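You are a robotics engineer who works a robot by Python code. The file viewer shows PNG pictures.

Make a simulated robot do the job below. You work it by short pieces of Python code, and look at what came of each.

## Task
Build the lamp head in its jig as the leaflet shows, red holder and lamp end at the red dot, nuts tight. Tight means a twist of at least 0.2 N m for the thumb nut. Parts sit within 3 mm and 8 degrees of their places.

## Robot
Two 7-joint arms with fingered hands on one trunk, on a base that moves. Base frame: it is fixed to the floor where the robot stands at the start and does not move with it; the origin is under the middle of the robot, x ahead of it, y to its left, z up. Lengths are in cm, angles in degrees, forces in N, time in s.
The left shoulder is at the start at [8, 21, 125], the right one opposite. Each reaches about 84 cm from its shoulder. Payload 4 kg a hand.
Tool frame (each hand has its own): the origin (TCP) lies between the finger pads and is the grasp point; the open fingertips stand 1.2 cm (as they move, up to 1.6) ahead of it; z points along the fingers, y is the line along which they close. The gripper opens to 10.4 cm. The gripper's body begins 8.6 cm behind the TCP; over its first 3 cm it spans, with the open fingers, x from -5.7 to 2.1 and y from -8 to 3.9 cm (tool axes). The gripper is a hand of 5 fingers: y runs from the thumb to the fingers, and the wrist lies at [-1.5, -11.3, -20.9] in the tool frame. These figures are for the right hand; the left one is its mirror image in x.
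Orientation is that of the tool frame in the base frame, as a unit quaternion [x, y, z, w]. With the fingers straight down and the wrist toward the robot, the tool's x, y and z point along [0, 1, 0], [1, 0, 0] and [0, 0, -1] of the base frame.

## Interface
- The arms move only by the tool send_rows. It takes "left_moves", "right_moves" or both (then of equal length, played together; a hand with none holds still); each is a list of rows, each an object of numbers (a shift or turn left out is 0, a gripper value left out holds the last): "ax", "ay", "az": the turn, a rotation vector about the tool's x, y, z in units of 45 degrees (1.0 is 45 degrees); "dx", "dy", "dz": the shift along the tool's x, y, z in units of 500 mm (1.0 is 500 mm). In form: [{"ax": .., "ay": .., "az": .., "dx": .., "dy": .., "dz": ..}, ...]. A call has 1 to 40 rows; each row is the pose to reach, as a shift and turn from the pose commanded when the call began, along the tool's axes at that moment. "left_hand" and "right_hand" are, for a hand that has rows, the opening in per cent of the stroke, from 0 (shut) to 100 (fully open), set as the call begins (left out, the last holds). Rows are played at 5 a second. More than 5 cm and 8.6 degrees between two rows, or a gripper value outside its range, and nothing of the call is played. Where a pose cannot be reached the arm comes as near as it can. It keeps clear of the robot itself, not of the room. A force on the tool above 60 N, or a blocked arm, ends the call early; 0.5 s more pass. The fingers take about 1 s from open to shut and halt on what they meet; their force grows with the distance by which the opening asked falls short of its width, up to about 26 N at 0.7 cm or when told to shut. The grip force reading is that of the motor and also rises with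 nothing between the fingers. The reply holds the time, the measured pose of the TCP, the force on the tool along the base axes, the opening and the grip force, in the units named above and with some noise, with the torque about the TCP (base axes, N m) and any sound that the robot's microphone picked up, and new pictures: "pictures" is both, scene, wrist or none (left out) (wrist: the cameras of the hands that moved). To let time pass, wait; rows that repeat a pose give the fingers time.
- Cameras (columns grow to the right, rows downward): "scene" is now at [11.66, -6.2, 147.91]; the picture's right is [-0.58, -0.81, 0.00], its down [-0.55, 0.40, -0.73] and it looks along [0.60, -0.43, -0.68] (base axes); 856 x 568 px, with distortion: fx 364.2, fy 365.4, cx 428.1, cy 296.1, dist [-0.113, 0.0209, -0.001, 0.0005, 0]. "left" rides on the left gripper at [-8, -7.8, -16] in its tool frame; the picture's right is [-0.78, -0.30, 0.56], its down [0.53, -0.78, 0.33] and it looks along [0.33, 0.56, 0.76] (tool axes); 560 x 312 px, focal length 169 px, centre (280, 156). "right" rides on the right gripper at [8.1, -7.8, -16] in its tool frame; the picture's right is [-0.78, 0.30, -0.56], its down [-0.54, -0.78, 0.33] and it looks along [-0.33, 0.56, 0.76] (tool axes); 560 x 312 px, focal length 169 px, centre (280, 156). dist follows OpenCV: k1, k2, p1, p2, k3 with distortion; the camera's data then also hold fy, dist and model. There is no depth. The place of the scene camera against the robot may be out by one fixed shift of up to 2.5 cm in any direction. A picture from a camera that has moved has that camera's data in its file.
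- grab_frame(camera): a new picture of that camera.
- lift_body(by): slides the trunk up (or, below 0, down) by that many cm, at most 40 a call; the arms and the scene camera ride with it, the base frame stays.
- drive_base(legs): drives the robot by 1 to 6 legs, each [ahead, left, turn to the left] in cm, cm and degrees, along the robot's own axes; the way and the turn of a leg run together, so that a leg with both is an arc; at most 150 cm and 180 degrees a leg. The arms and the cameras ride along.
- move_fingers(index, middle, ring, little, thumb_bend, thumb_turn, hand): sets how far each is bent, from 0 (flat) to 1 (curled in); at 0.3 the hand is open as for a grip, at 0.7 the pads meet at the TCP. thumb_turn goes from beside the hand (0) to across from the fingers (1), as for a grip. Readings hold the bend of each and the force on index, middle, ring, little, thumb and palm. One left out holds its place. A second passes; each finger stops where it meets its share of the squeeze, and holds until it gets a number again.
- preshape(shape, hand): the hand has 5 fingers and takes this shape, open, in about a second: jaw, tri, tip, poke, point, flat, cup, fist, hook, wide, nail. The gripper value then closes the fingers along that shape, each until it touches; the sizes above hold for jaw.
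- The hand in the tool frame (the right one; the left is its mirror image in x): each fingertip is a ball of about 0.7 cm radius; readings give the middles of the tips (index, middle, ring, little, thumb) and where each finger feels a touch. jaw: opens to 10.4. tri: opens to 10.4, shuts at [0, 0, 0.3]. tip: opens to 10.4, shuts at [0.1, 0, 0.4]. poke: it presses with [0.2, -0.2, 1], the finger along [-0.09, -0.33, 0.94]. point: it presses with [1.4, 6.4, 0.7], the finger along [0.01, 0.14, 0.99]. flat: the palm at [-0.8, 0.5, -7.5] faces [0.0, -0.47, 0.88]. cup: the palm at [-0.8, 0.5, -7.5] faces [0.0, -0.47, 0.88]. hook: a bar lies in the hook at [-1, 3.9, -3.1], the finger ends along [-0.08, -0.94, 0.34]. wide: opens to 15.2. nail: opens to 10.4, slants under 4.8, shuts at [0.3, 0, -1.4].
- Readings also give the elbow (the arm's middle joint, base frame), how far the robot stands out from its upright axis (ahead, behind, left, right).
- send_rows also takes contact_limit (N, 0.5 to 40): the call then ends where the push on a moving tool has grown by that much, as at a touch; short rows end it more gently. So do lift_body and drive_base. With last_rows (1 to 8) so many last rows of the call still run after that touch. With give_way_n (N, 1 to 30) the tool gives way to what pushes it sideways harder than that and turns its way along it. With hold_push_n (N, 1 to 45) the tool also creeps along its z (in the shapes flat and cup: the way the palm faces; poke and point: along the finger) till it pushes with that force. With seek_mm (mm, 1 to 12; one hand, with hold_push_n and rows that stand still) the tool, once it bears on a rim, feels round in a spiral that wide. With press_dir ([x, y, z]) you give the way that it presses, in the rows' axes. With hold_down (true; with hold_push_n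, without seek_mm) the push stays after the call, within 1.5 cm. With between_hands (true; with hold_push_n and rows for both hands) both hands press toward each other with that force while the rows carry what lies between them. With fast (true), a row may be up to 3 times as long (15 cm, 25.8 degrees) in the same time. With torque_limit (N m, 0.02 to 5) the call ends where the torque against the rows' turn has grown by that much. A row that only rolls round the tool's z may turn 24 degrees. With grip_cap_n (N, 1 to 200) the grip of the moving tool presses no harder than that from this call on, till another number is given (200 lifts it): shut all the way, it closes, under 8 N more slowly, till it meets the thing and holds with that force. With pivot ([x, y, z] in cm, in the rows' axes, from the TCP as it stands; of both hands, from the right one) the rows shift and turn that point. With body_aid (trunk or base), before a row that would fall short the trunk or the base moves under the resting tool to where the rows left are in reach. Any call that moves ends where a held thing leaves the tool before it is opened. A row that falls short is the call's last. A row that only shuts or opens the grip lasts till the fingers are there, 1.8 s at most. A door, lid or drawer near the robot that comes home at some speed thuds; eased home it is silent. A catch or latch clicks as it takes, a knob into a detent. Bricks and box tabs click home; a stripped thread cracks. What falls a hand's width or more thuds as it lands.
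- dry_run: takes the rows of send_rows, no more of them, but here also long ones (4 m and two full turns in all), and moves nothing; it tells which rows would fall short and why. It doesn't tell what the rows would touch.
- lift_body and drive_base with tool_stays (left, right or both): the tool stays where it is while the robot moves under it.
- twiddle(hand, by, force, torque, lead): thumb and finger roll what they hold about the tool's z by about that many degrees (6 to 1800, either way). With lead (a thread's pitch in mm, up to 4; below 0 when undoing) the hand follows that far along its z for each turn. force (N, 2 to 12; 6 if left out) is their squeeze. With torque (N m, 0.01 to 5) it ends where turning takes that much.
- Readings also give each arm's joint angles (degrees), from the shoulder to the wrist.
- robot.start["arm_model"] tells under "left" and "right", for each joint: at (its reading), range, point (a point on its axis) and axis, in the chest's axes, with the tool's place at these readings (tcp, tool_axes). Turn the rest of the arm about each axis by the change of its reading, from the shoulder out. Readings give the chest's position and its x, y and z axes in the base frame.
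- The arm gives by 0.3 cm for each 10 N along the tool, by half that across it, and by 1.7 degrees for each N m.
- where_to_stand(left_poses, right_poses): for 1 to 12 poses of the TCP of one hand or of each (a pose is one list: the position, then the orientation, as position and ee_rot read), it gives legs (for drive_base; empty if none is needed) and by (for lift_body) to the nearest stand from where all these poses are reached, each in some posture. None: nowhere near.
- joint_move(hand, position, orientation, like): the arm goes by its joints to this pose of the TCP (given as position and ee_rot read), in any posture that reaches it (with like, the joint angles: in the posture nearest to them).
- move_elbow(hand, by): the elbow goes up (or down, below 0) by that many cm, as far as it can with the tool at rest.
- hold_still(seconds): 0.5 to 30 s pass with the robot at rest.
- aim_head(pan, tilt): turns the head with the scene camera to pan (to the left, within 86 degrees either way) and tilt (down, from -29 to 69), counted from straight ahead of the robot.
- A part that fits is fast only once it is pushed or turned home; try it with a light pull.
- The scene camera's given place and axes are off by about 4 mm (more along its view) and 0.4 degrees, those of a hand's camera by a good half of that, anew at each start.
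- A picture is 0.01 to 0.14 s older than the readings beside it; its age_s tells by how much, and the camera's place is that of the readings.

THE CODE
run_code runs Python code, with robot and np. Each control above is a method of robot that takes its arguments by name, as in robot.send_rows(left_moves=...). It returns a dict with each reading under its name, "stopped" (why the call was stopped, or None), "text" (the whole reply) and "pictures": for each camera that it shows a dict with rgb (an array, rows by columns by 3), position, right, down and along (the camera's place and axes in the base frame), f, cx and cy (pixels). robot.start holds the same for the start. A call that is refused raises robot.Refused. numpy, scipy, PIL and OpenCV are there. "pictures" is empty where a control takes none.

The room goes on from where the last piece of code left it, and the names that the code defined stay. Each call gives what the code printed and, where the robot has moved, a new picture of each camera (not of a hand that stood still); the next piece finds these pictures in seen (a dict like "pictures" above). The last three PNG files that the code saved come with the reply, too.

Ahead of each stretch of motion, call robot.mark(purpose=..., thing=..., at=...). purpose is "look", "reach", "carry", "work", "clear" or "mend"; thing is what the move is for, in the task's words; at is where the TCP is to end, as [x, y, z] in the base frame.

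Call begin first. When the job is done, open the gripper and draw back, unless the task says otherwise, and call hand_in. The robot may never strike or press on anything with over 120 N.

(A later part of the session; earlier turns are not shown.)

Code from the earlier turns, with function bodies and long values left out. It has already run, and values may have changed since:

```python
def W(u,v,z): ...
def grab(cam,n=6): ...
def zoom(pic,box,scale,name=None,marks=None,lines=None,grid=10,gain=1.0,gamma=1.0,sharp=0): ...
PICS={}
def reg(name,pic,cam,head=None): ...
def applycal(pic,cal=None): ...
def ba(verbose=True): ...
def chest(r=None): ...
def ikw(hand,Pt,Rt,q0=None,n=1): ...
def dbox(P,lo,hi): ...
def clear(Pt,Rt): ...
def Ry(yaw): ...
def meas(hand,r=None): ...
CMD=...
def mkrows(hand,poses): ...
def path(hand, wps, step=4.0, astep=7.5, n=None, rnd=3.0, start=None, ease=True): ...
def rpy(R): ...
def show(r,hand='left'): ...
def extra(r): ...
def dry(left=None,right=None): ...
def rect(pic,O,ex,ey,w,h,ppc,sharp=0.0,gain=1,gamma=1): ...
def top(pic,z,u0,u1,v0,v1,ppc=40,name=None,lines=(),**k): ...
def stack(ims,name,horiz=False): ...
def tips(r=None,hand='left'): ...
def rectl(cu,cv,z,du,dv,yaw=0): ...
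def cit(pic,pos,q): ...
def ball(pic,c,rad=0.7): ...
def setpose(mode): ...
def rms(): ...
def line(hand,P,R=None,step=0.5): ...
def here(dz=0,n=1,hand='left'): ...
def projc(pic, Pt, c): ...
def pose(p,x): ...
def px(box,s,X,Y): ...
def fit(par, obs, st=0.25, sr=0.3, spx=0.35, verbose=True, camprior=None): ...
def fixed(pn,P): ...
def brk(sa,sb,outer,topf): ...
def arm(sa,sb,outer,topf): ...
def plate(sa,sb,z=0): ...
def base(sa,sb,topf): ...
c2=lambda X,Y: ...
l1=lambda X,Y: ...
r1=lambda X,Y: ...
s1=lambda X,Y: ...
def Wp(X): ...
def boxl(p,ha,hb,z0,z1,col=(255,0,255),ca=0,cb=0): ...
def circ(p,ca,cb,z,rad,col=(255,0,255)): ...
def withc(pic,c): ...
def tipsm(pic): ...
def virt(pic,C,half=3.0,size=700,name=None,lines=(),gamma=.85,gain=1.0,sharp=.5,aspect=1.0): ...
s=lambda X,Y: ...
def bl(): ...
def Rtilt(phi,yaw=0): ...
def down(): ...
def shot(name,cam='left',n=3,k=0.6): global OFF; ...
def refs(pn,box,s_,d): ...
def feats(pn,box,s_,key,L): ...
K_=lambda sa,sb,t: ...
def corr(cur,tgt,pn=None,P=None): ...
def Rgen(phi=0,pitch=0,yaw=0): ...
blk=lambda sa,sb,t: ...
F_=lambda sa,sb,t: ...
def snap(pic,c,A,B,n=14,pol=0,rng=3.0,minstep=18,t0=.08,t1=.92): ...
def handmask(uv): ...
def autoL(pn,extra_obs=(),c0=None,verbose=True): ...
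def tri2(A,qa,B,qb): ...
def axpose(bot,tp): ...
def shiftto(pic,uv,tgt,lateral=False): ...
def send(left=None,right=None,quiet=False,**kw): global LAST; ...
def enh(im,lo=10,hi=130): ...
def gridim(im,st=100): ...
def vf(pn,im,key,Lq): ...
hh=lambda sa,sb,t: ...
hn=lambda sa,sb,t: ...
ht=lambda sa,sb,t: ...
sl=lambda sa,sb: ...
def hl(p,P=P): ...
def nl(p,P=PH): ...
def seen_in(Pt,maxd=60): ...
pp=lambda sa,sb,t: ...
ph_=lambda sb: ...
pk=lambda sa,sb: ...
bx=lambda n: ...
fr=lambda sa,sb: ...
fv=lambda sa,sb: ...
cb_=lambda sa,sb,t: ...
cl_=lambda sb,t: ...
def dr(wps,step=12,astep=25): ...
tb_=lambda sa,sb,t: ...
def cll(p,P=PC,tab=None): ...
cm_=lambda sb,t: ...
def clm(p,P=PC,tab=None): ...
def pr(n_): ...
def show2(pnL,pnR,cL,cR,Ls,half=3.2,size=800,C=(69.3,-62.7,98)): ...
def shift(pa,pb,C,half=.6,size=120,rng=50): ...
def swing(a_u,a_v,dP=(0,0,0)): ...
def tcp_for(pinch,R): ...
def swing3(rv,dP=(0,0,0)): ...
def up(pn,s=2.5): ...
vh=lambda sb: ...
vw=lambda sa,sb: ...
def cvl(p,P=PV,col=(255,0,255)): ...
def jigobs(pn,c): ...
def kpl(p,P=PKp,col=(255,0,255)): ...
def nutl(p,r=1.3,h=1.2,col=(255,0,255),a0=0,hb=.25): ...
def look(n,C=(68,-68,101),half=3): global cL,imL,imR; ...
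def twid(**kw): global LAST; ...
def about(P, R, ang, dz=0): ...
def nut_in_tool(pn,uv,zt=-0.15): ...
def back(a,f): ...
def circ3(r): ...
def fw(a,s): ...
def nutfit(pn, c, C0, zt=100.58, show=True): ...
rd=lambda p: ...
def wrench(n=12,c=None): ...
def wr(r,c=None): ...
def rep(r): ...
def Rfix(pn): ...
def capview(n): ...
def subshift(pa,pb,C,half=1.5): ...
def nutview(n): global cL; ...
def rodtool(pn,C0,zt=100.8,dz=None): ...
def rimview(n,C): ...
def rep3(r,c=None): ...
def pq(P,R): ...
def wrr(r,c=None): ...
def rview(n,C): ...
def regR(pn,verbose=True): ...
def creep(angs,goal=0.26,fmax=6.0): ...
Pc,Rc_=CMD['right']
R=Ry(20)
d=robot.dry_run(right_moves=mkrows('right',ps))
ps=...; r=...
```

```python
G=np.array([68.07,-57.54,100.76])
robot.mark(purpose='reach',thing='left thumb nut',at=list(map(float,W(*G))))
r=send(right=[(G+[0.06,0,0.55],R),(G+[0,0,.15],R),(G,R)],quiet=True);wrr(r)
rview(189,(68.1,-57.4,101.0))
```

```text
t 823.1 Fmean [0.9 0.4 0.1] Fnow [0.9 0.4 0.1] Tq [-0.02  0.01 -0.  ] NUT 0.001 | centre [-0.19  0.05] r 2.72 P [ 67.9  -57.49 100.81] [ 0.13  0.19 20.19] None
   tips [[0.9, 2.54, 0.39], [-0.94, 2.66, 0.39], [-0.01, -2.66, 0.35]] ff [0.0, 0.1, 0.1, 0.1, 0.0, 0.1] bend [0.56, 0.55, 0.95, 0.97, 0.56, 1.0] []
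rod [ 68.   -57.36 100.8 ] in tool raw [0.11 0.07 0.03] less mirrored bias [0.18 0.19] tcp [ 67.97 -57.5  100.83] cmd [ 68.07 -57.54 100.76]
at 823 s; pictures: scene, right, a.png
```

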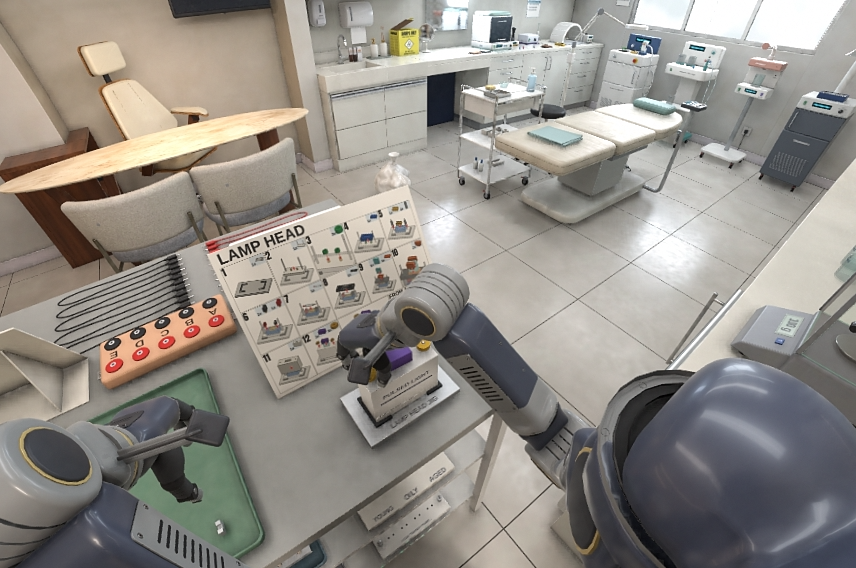

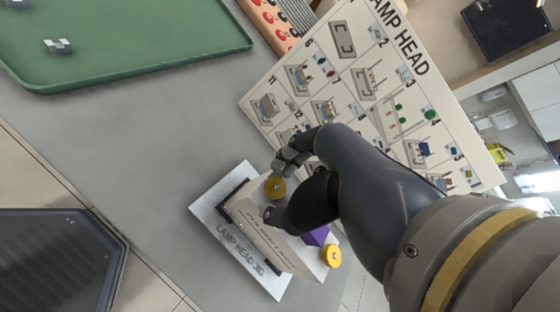

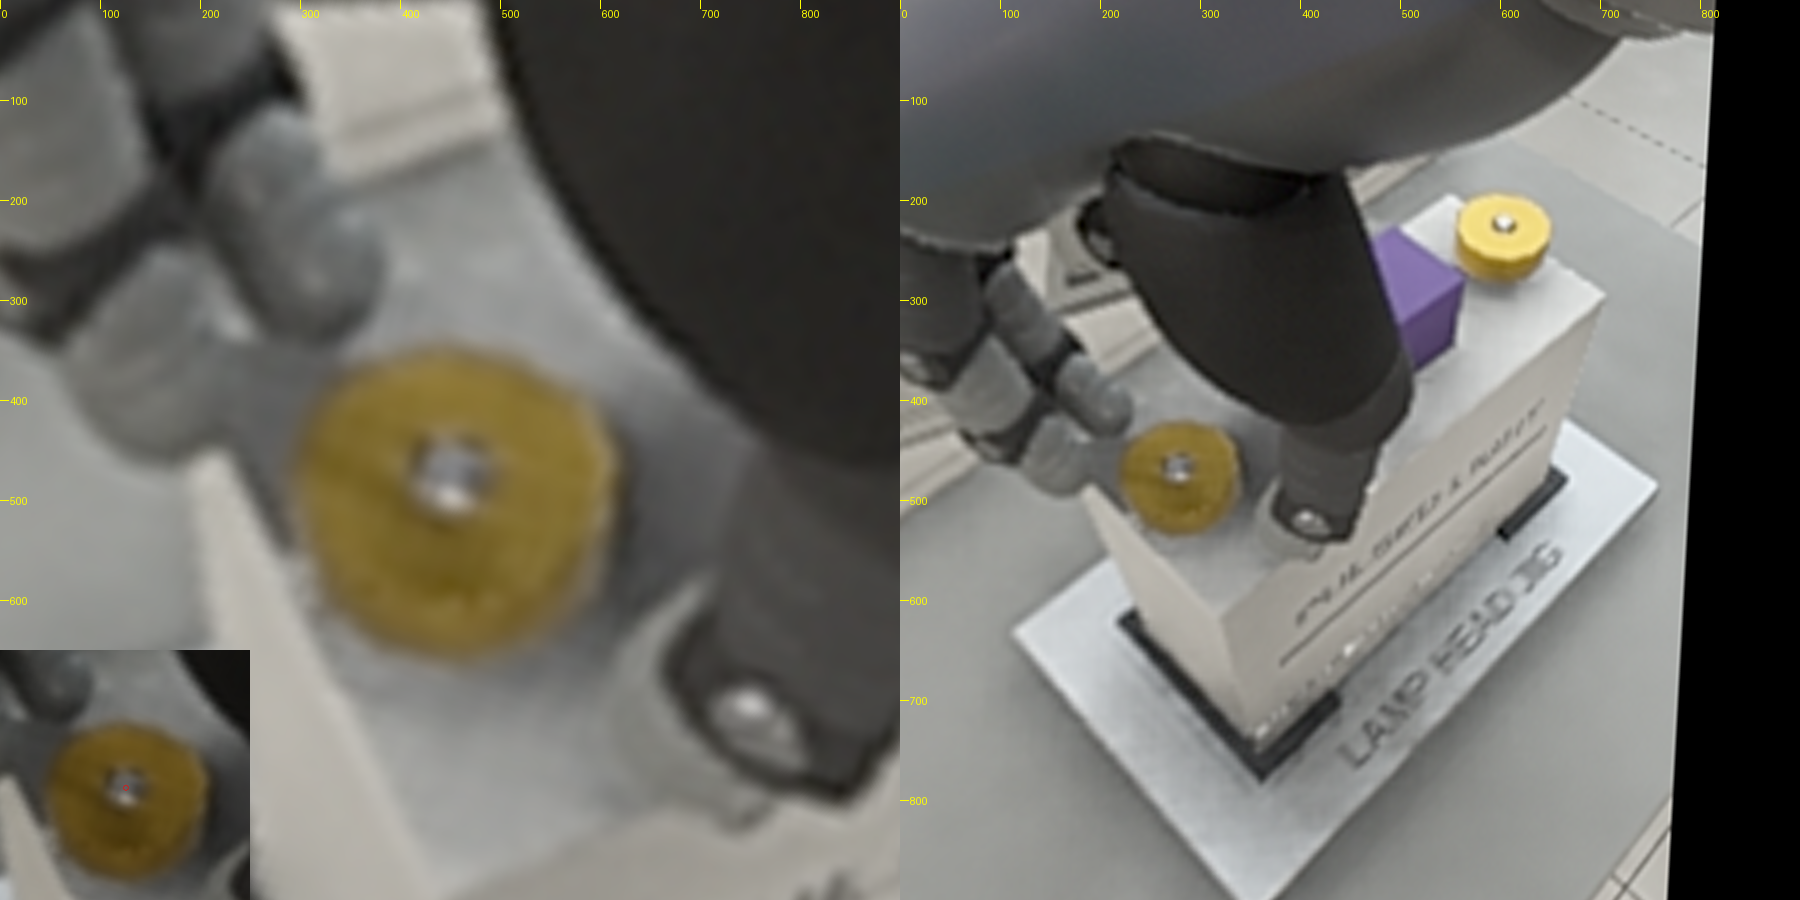

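```python
r=send(right=here(0,1,'right'),right_hand=0,quiet=True);F,q,c=wrr(r);print(r['right_grip_force'],r['right_grip_width'])
ff=r['right_finger forces']
P0,R0=CMD['right'];AX=np.zeros(3)
if min(ff[0],ff[1])>3 and abs(c[0])<0.25 and np.hypot(F[0],F[1])<2.5:
    robot.mark(purpose='work',thing='left thumb nut',at=list(map(float,W(*G))))
    r=send(right=[about(P0,R0,a) for a in (3,7,11,12,12)],quiet=True);wrr(r);print(r['right_grip_force'],r['right_grip_width'])
```

```text
t 824.8 Fmean [ 0.1  0.8 -0.2] Fnow [ 1.1  0.5 -0.2] Tq [-0.01  0.01  0.01] NUT 0.011 | centre [-0.12  0.07] r 1.7 P [ 67.91 -57.44 100.77] [ 0.13  0.19 20.19] None
   tips [[0.91, 1.42, 0.4], [-0.88, 1.59, 0.46], [0.09, -1.62, 0.26]] ff [8.0, 9.2, 0.0, 0.0, 15.6, 0.0] bend [0.65, 0.63, 0.99, 1.0, 0.63, 1.0] ['right_touch: [[0.7, 1.0, 0.45], [-0.79, 1.18, 0.44], -, -, [-0.15, -1.07, 0.33]]']
17.7 1.68
t 826.0 Fmean [2.5 1.  0. ] Fnow [2.5 1.  0. ] Tq [ 0.02 -0.02 -0.07] NUT -0.064 | centre [-0.34  0.09] r 1.68 P [ 68.06 -57.37 100.79] [0.52 0.34 8.42] None
   tips [[0.98, 1.13, 0.31], [-0.71, 1.73, 0.4], [-0.08, -1.57, 0.25]] ff [10.7, 15.7, 0.0, 0.0, 23.5, 0.0] bend [0.66, 0.63, 1.0, 1.0, 0.63, 1.0] ['right_touch: [[0.68, 0.94, 0.22], [-0.69, 1.33, 0.41], -, -, [-0.18, -1.07, 0.2]]']
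26.3 1.43
at 826 s; pictures: scene, right
```

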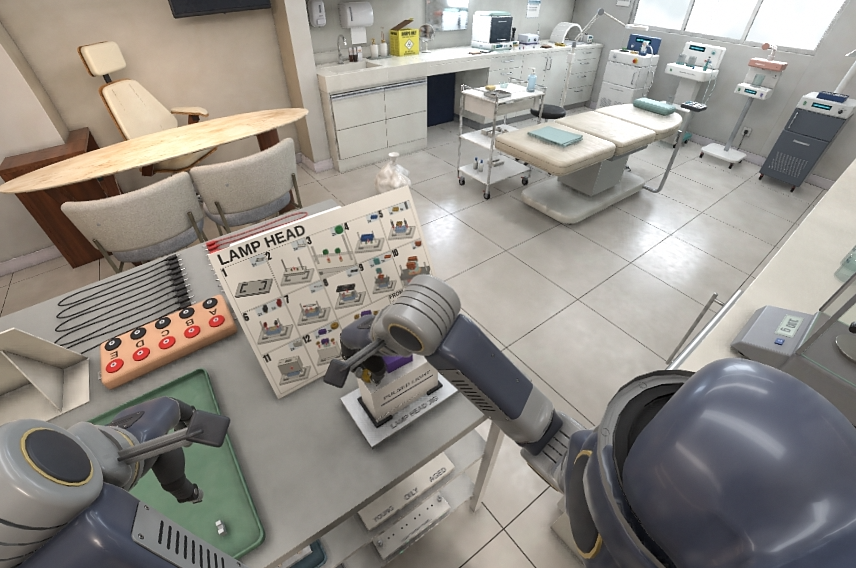

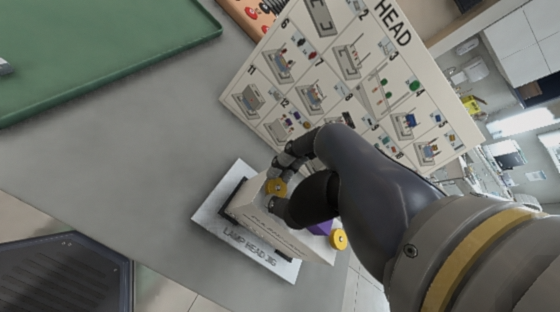

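```python
def creep(angs,goal=0.26,fmax=6.0,cmax=0.55):
    out=[]
    for a in angs:
        r=send(right=[about(P0,R0,a)]*2,quiet=True);print('ang',a);F,q,c=wrr(r);out.append((a,-q))
        if -q>=goal or abs(F[0])>fmax or abs(F[1])>3 or abs(c[0])>cmax or r['stopped'] or r['right_finger forces'][4]<15: break
    return out
o=creep([17,22,26,30,34])
```

```text
ang 17
t 826.5 Fmean [ 3.9  1.3 -0.3] Fnow [ 3.9  1.3 -0.3] Tq [-0.03 -0.01 -0.12] NUT -0.114 | centre [-0.36  0.04] r 1.72 P [ 68.09 -57.32 100.79] [0.1  0.35 3.69] None
   tips [[0.98, 1.13, 0.31], [-0.71, 1.73, 0.4], [-0.2, -1.67, 0.18]] ff [11.4, 16.5, 0.0, 0.0, 23.9, 0.1] bend [0.67, 0.62, 1.0, 1.0, 0.63, 1.0] ['right_touch: [[0.7, 0.89, 0.32], [-0.67, 1.35, 0.45], -, -, [-0.25, -1.09, 0.25]]']
ang 22
t 827.1 Fmean [5.1 0.7 0.6] Fnow [5.1 0.7 0.6] Tq [-0.05 -0.07 -0.2 ] NUT -0.194 | centre [-0.48  0.05] r 1.7 P [ 68.07 -57.21 100.98] [ 0.36  0.31 -1.24] None
   tips [[0.74, 1.23, 0.26], [-0.71, 1.73, 0.4], [-0.08, -1.6, 0.23]] ff [12.9, 15.8, 0.1, 0.0, 22.3, 0.0] bend [0.67, 0.62, 1.0, 1.0, 0.63, 1.0] ['right_touch: [[0.47, 0.91, 0.22], [-0.66, 1.22, 0.39], -, -, [-0.11, -1.14, 0.22]]']
ang 26
t 827.8 Fmean [ 4.  -0.2 -0.4] Fnow [ 4.  -0.2 -0.4] Tq [-0.06  0.02 -0.22] NUT -0.221 | centre [-0.44 -0.  ] r 1.71 P [ 68.09 -57.21 100.98] [-0.03  0.16 -5.37] None
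   tips [[0.74, 1.23, 0.26], [-0.73, 1.68, 0.47], [-0.03, -1.66, 0.16]] ff [12.9, 15.7, 0.1, 0.0, 22.7, 0.1] bend [0.67, 0.62, 1.0, 1.0, 0.63, 1.0] ['right_touch: [[0.49, 0.99, 0.29], [-0.7, 1.33, 0.4], -, -, [-0.02, -1.13, 0.16]]']
ang 30
t 828.7 Fmean [2.7 2.7 0.2] Fnow [2.7 2.7 0.2] Tq [-0.   -0.02 -0.2 ] NUT -0.193 | centre [-0.27 -0.  ] r 1.66 P [ 67.9  -57.49 100.84] [ 0.16  0.03 -8.96] None
   tips [[0.86, 1.22, 0.33], [-0.29, 1.66, 0.41], [0.13, -1.62, 0.3]] ff [13.5, 19.0, 0.1, 0.0, 24.5, 0.1] bend [0.67, 0.62, 1.0, 1.0, 0.63, 1.0] ['right_touch: [[0.58, 0.94, 0.35], [-0.3, 1.26, 0.38], -, -, [0.05, -1.21, 0.31]]']
ang 34
t 829.6 Fmean [3.4 1.1 0.3] Fnow [3.4 1.1 0.3] Tq [-0.    0.03 -0.23] NUT -0.227 | centre [-0.26 -0.01] r 1.66 P [ 67.88 -57.48 100.84] [  0.23   0.12 -13.58] None
   tips [[0.99, 1.08, 0.28], [-0.42, 1.64, 0.42], [0.13, -1.62, 0.3]] ff [10.3, 18.8, 0.0, 0.0, 24.1, 0.0] bend [0.67, 0.62, 1.0, 1.0, 0.63, 1.0] ['right_touch: [[0.66, 0.77, 0.23], [-0.42, 1.3, 0.39], -, -, [0.19, -1.08, 0.28]]']
at 830 s; pictures: scene, right
```

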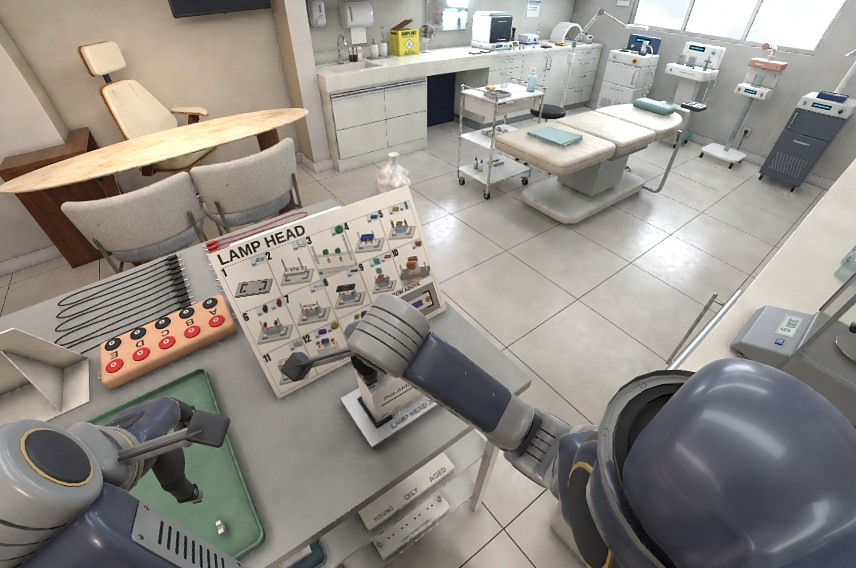

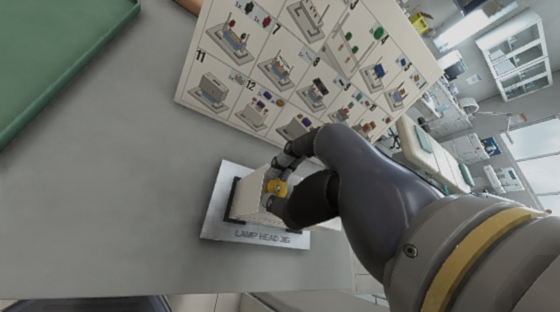

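```python
o=creep([38,42,46],goal=0.27)
```

```text
ang 38
t 830.1 Fmean [3.8 0.8 1.1] Fnow [3.8 0.8 1.1] Tq [-0.02  0.02 -0.29] NUT -0.287 | centre [-0.22  0.03] r 1.69 P [ 67.9  -57.43 100.84] [  0.25  -0.04 -17.22] None
   tips [[1.01, 1.19, 0.32], [-0.55, 1.69, 0.39], [0.13, -1.62, 0.3]] ff [8.1, 17.8, 0.0, 0.0, 23.3, 0.0] bend [0.67, 0.62, 1.0, 1.0, 0.63, 1.0] ['right_touch: [[0.75, 0.82, 0.33], [-0.65, 1.34, 0.46], -, -, [0.18, -1.01, 0.33]]']
at 830 s; pictures: scene, right
```

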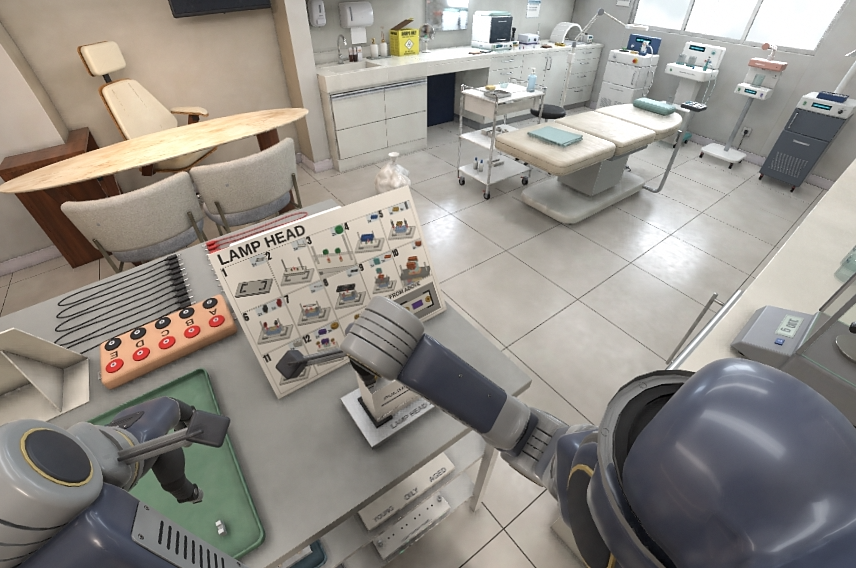

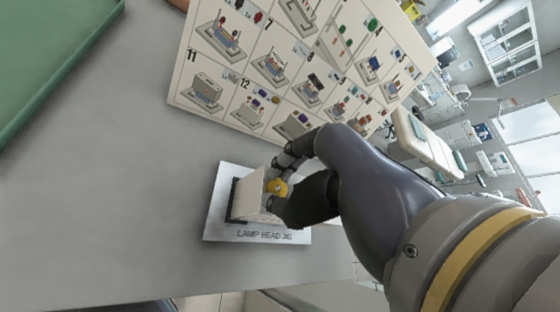

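```python
for i in range(2):
    r=robot.hold_still(seconds=0.5);LAST=r;wrr(r)
```

```text
t 830.6 Fmean [3.4 0.5 0.1] Fnow [3.5 1.1 0.7] Tq [-0.08 -0.01 -0.27] NUT -0.268 | centre [-0.22  0.03] r 1.69 P [ 67.9  -57.43 100.84] [  0.16   0.03 -17.22] None
   tips [[1.01, 1.19, 0.32], [-0.55, 1.69, 0.39], [0.13, -1.62, 0.3]] ff [8.2, 17.7, 0.0, 0.0, 23.2, 0.0] bend [0.67, 0.62, 1.0, 1.0, 0.63, 1.0] ['right_touch: [[0.68, 0.78, 0.34], [-0.63, 1.37, 0.48], -, -, [0.2, -1.02, 0.36]]']
t 831.1 Fmean [ 3.1  0.2 -0.1] Fnow [ 2.3 -0.5 -0.3] Tq [-0.05 -0.   -0.23] NUT -0.229 | centre [-0.22  0.03] r 1.69 P [ 67.9  -57.43 100.84] [  0.23   0.12 -17.22] None
   tips [[1.01, 1.19, 0.32], [-0.55, 1.69, 0.39], [0.13, -1.62, 0.3]] ff [8.1, 17.8, 0.1, 0.1, 23.3, 0.0] bend [0.67, 0.62, 1.0, 1.0, 0.63, 1.0] ['right_touch: [[0.71, 0.78, 0.34], [-0.61, 1.23, 0.37], -, -, [0.19, -1.06, 0.27]]']
at 831 s; pictures: scene
```

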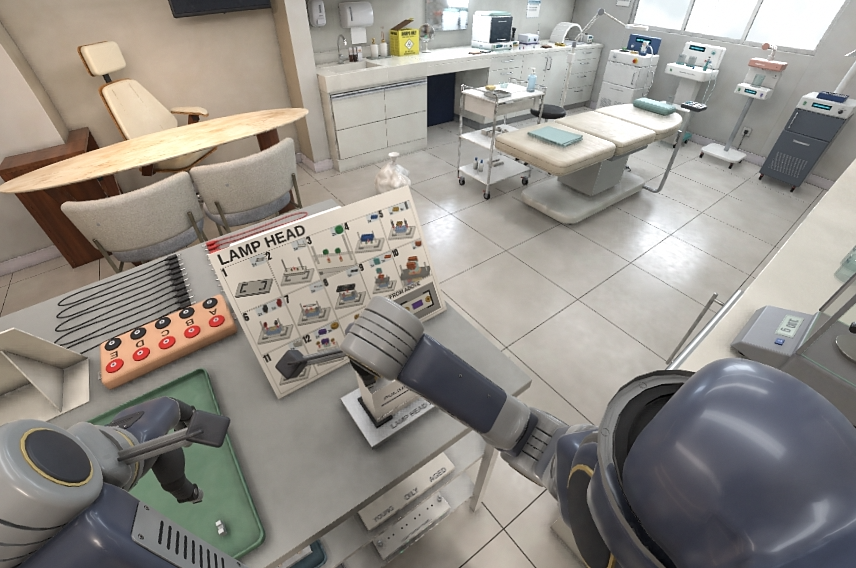

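```python
o=creep([42],goal=0.27)
r=robot.hold_still(seconds=0.5);LAST=r;wrr(r)
```

```text
ang 42
t 831.6 Fmean [ 4.7  1.4 -0.1] Fnow [ 4.7  1.4 -0.1] Tq [-0.04  0.02 -0.29] NUT -0.285 | centre [-0.22  0.03] r 1.69 P [ 67.9  -57.44 100.86] [  0.07   0.09 -21.27] None
   tips [[1.01, 1.19, 0.32], [-0.55, 1.69, 0.39], [0.13, -1.62, 0.3]] ff [8.8, 17.8, 0.1, 0.0, 23.3, 0.0] bend [0.67, 0.62, 1.0, 1.0, 0.63, 1.0] ['right_touch: [[0.73, 0.72, 0.29], [-0.6, 1.23, 0.43], -, -, [0.16, -1.07, 0.29]]']
t 832.1 Fmean [4.6 1.  0.2] Fnow [ 5.1  1.6 -0.4] Tq [-0.04  0.01 -0.26] NUT -0.256 | centre [-0.22  0.03] r 1.69 P [ 67.89 -57.45 100.86] [  0.07   0.09 -21.27] None
   tips [[1.01, 1.19, 0.32], [-0.55, 1.69, 0.39], [0.13, -1.62, 0.3]] ff [8.8, 17.8, 0.0, 0.0, 23.2, 0.0] bend [0.67, 0.62, 1.0, 1.0, 0.63, 1.0] ['right_touch: [[0.7, 0.82, 0.26], [-0.57, 1.37, 0.43], -, -, [0.24, -1.09, 0.27]]']
at 832 s; pictures: scene, right
```

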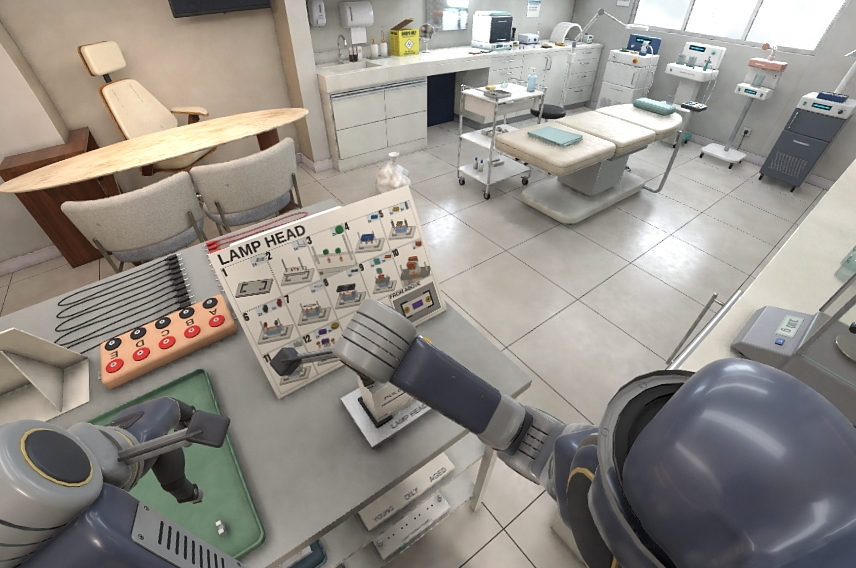

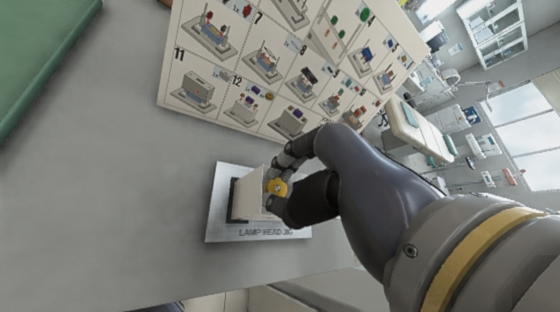

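```python
Pc,Rc_=CMD['right']
END=np.array([63.0,-77.0,109.0])
robot.mark(purpose='clear',thing='left thumb nut',at=list(map(float,W(*END))))
r=send(right=here(0,1,'right'),right_hand=33,quiet=True);wrr(r)
if max(r['right_finger forces'])<2:
    ps=path('right',[((68.05,-57.45,106.0),Ry(-15)),((66.5,-66,108.5),Ry(0)),(END,Ry(12))],step=2.8,astep=6,rnd=1.8)
    d=robot.dry_run(right_moves=mkrows('right',ps));print(d['text'][:200])
    if 'every row is in reach' in d['text']:
        r=send(right=ps[:3],quiet=True) if False else send(right=ps,quiet=True);wrr(r);print([l for l in r['text'].split('\n') if 'heard' in l or 'sound' in l])
        shot('R190','right',8);p=PICS['R190']
        P=regR('R190');print(P)
        shot('S190','scene',4)
        stack([gridim(virt(p,(68,-62.7,96),half=13,size=900,gamma=.8)),gridim(virt(PICS['S190'],(68,-62.7,96),half=13,size=900,gamma=.8))],'a.png',True)
```

```text
t 834.0 Fmean [1.5 0.4 0.4] Fnow [-0.1 -0.2  0.1] Tq [ 0.01  0.02 -0.01] NUT -0.011 | centre [ 0.05 -0.02] r 2.6 P [ 67.95 -57.48 100.9 ] [  0.07   0.09 -21.27] None
   tips [[0.91, 2.43, 0.34], [-0.83, 2.42, 0.41], [0.03, -2.62, 0.28]] ff [0.0, 0.0, 0.0, 0.0, 0.0, 0.0] bend [0.57, 0.57, 0.96, 0.97, 0.57, 1.0] []
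every row is in reach
right fingertips at the last pose, as now bent (base frame): [[35.8, -93.2, 108.6], [35.6, -95.0, 108.6], [32.4, -96.2, 114.7], [32.1, -97.2, 115.3], [30.8, -93.3, 108.8]]
t 836.8 Fmean [0.1 0.4 0.3] Fnow [0.1 0.4 0.3] Tq [0.03 0.02 0.01] NUT 0.01 | centre [ 0.05 -0.02] r 2.6 P [ 62.85 -77.02 109.14] [ 0.13  0.19 12.  ] None
   tips [[0.91, 2.43, 0.34], [-0.83, 2.42, 0.41], [0.03, -2.62, 0.28]] ff [0.0, 0.1, 0.1, 0.0, 0.0, 0.1] bend [0.57, 0.57, 0.95, 0.96, 0.57, 1.0] []
[]
V [ 68.06 -62.61  91.09   0.37  -0.22  -0.49] +- [0.04 0.04 0.04 0.26 0.24 0.23]
K [ 68.03 -62.68  99.53   1.31  -0.45  -2.65] +- [0.07 0.07 0.09 0.96 0.72 0.69]
@R190 [ 0.23 -0.02 -0.3   0.06  0.22  0.17] +- [0.12 0.12 0.07 0.18 0.2  0.15]
res [('R190', 0.1), ('R190', 0.1), ('R190', 0.2), ('R190', 0.1), ('R190', 0.1), ('R190', 0.1), ('R190', 0.1), ('R190', 0.4), ('R190', 0.2), ('R190', 0.2), ('R190', 0.1), ('R190', 0.5), ('R190', 0.1), ('R190', 0.1)]
{'V': array([ 68.06, -62.61,  91.09,   0.37,  -0.22,  -0.49]), 'K': array([ 68.03, -62.68,  99.53,   1.31,  -0.45,  -2.65]), '@R190': array([ 0.23, -0.02, -0.3 ,  0.06,  0.22,  0.17])}
at 837 s; pictures: scene, right, a.png
```

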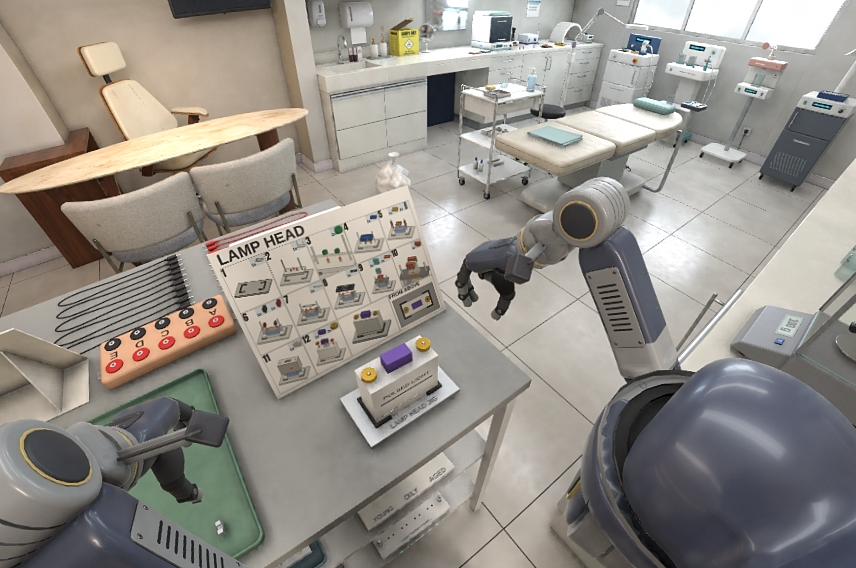

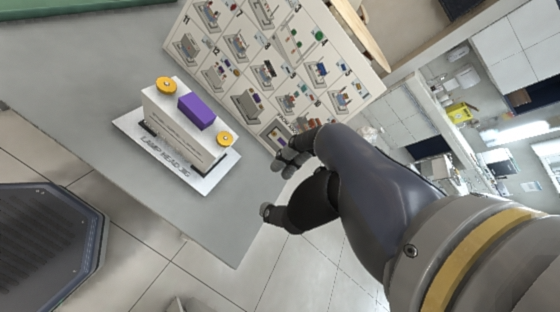

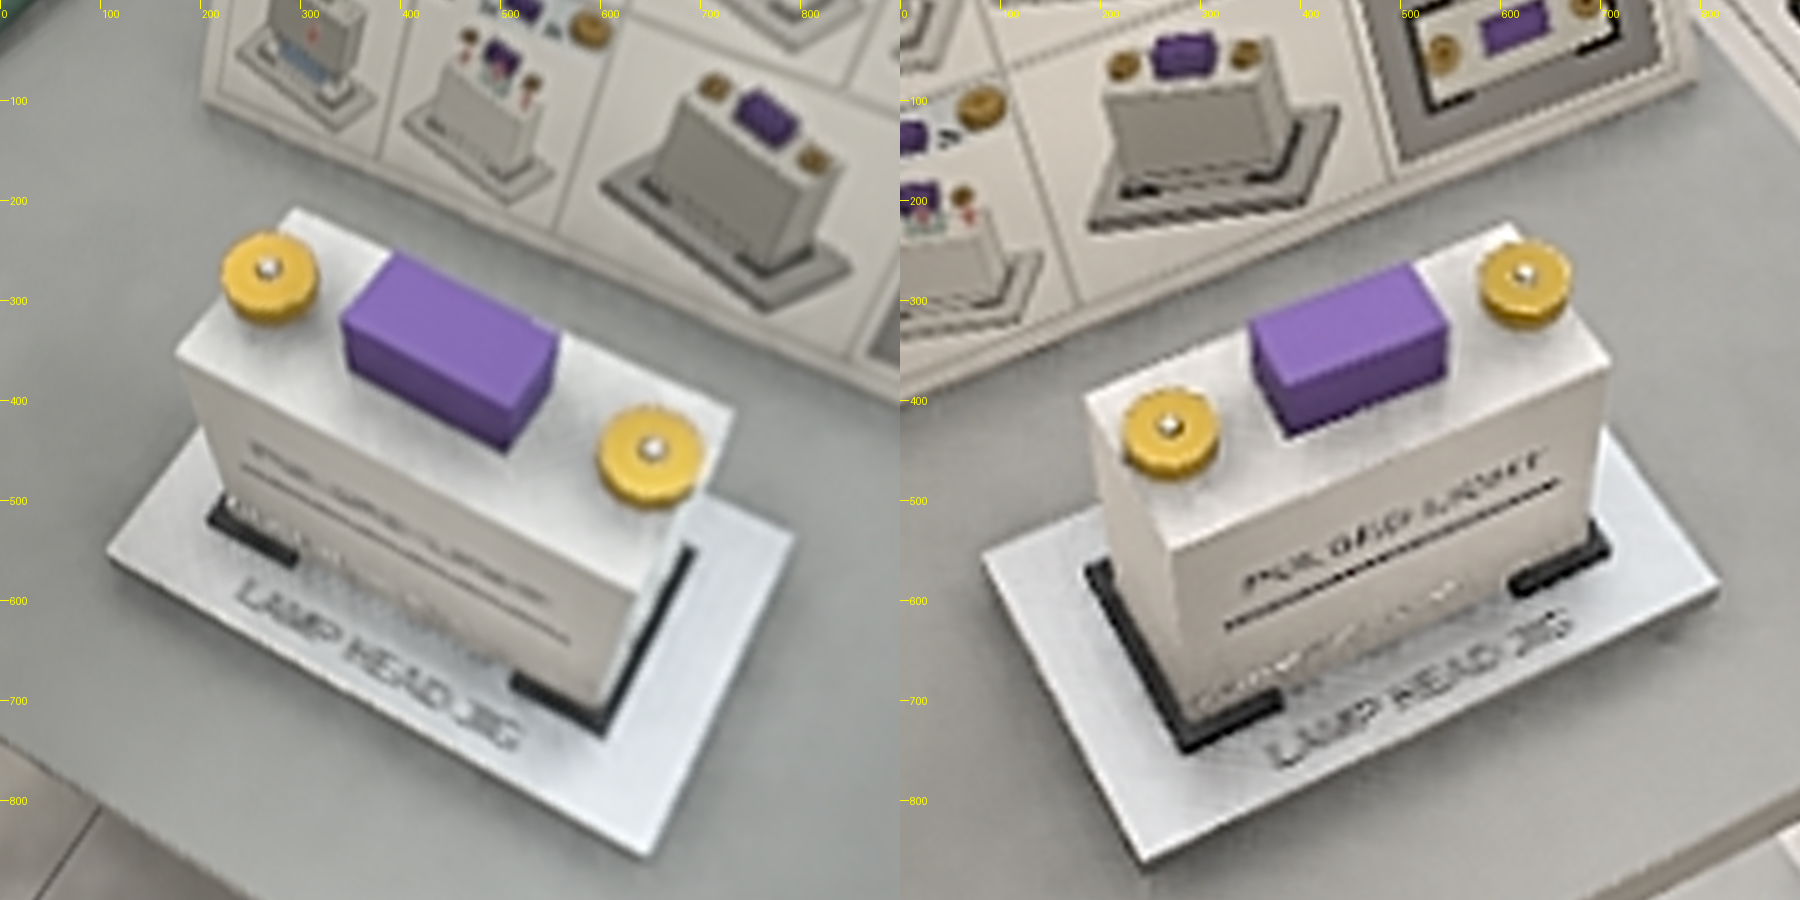

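Request:
hand_in()

```text
Handed in.
```

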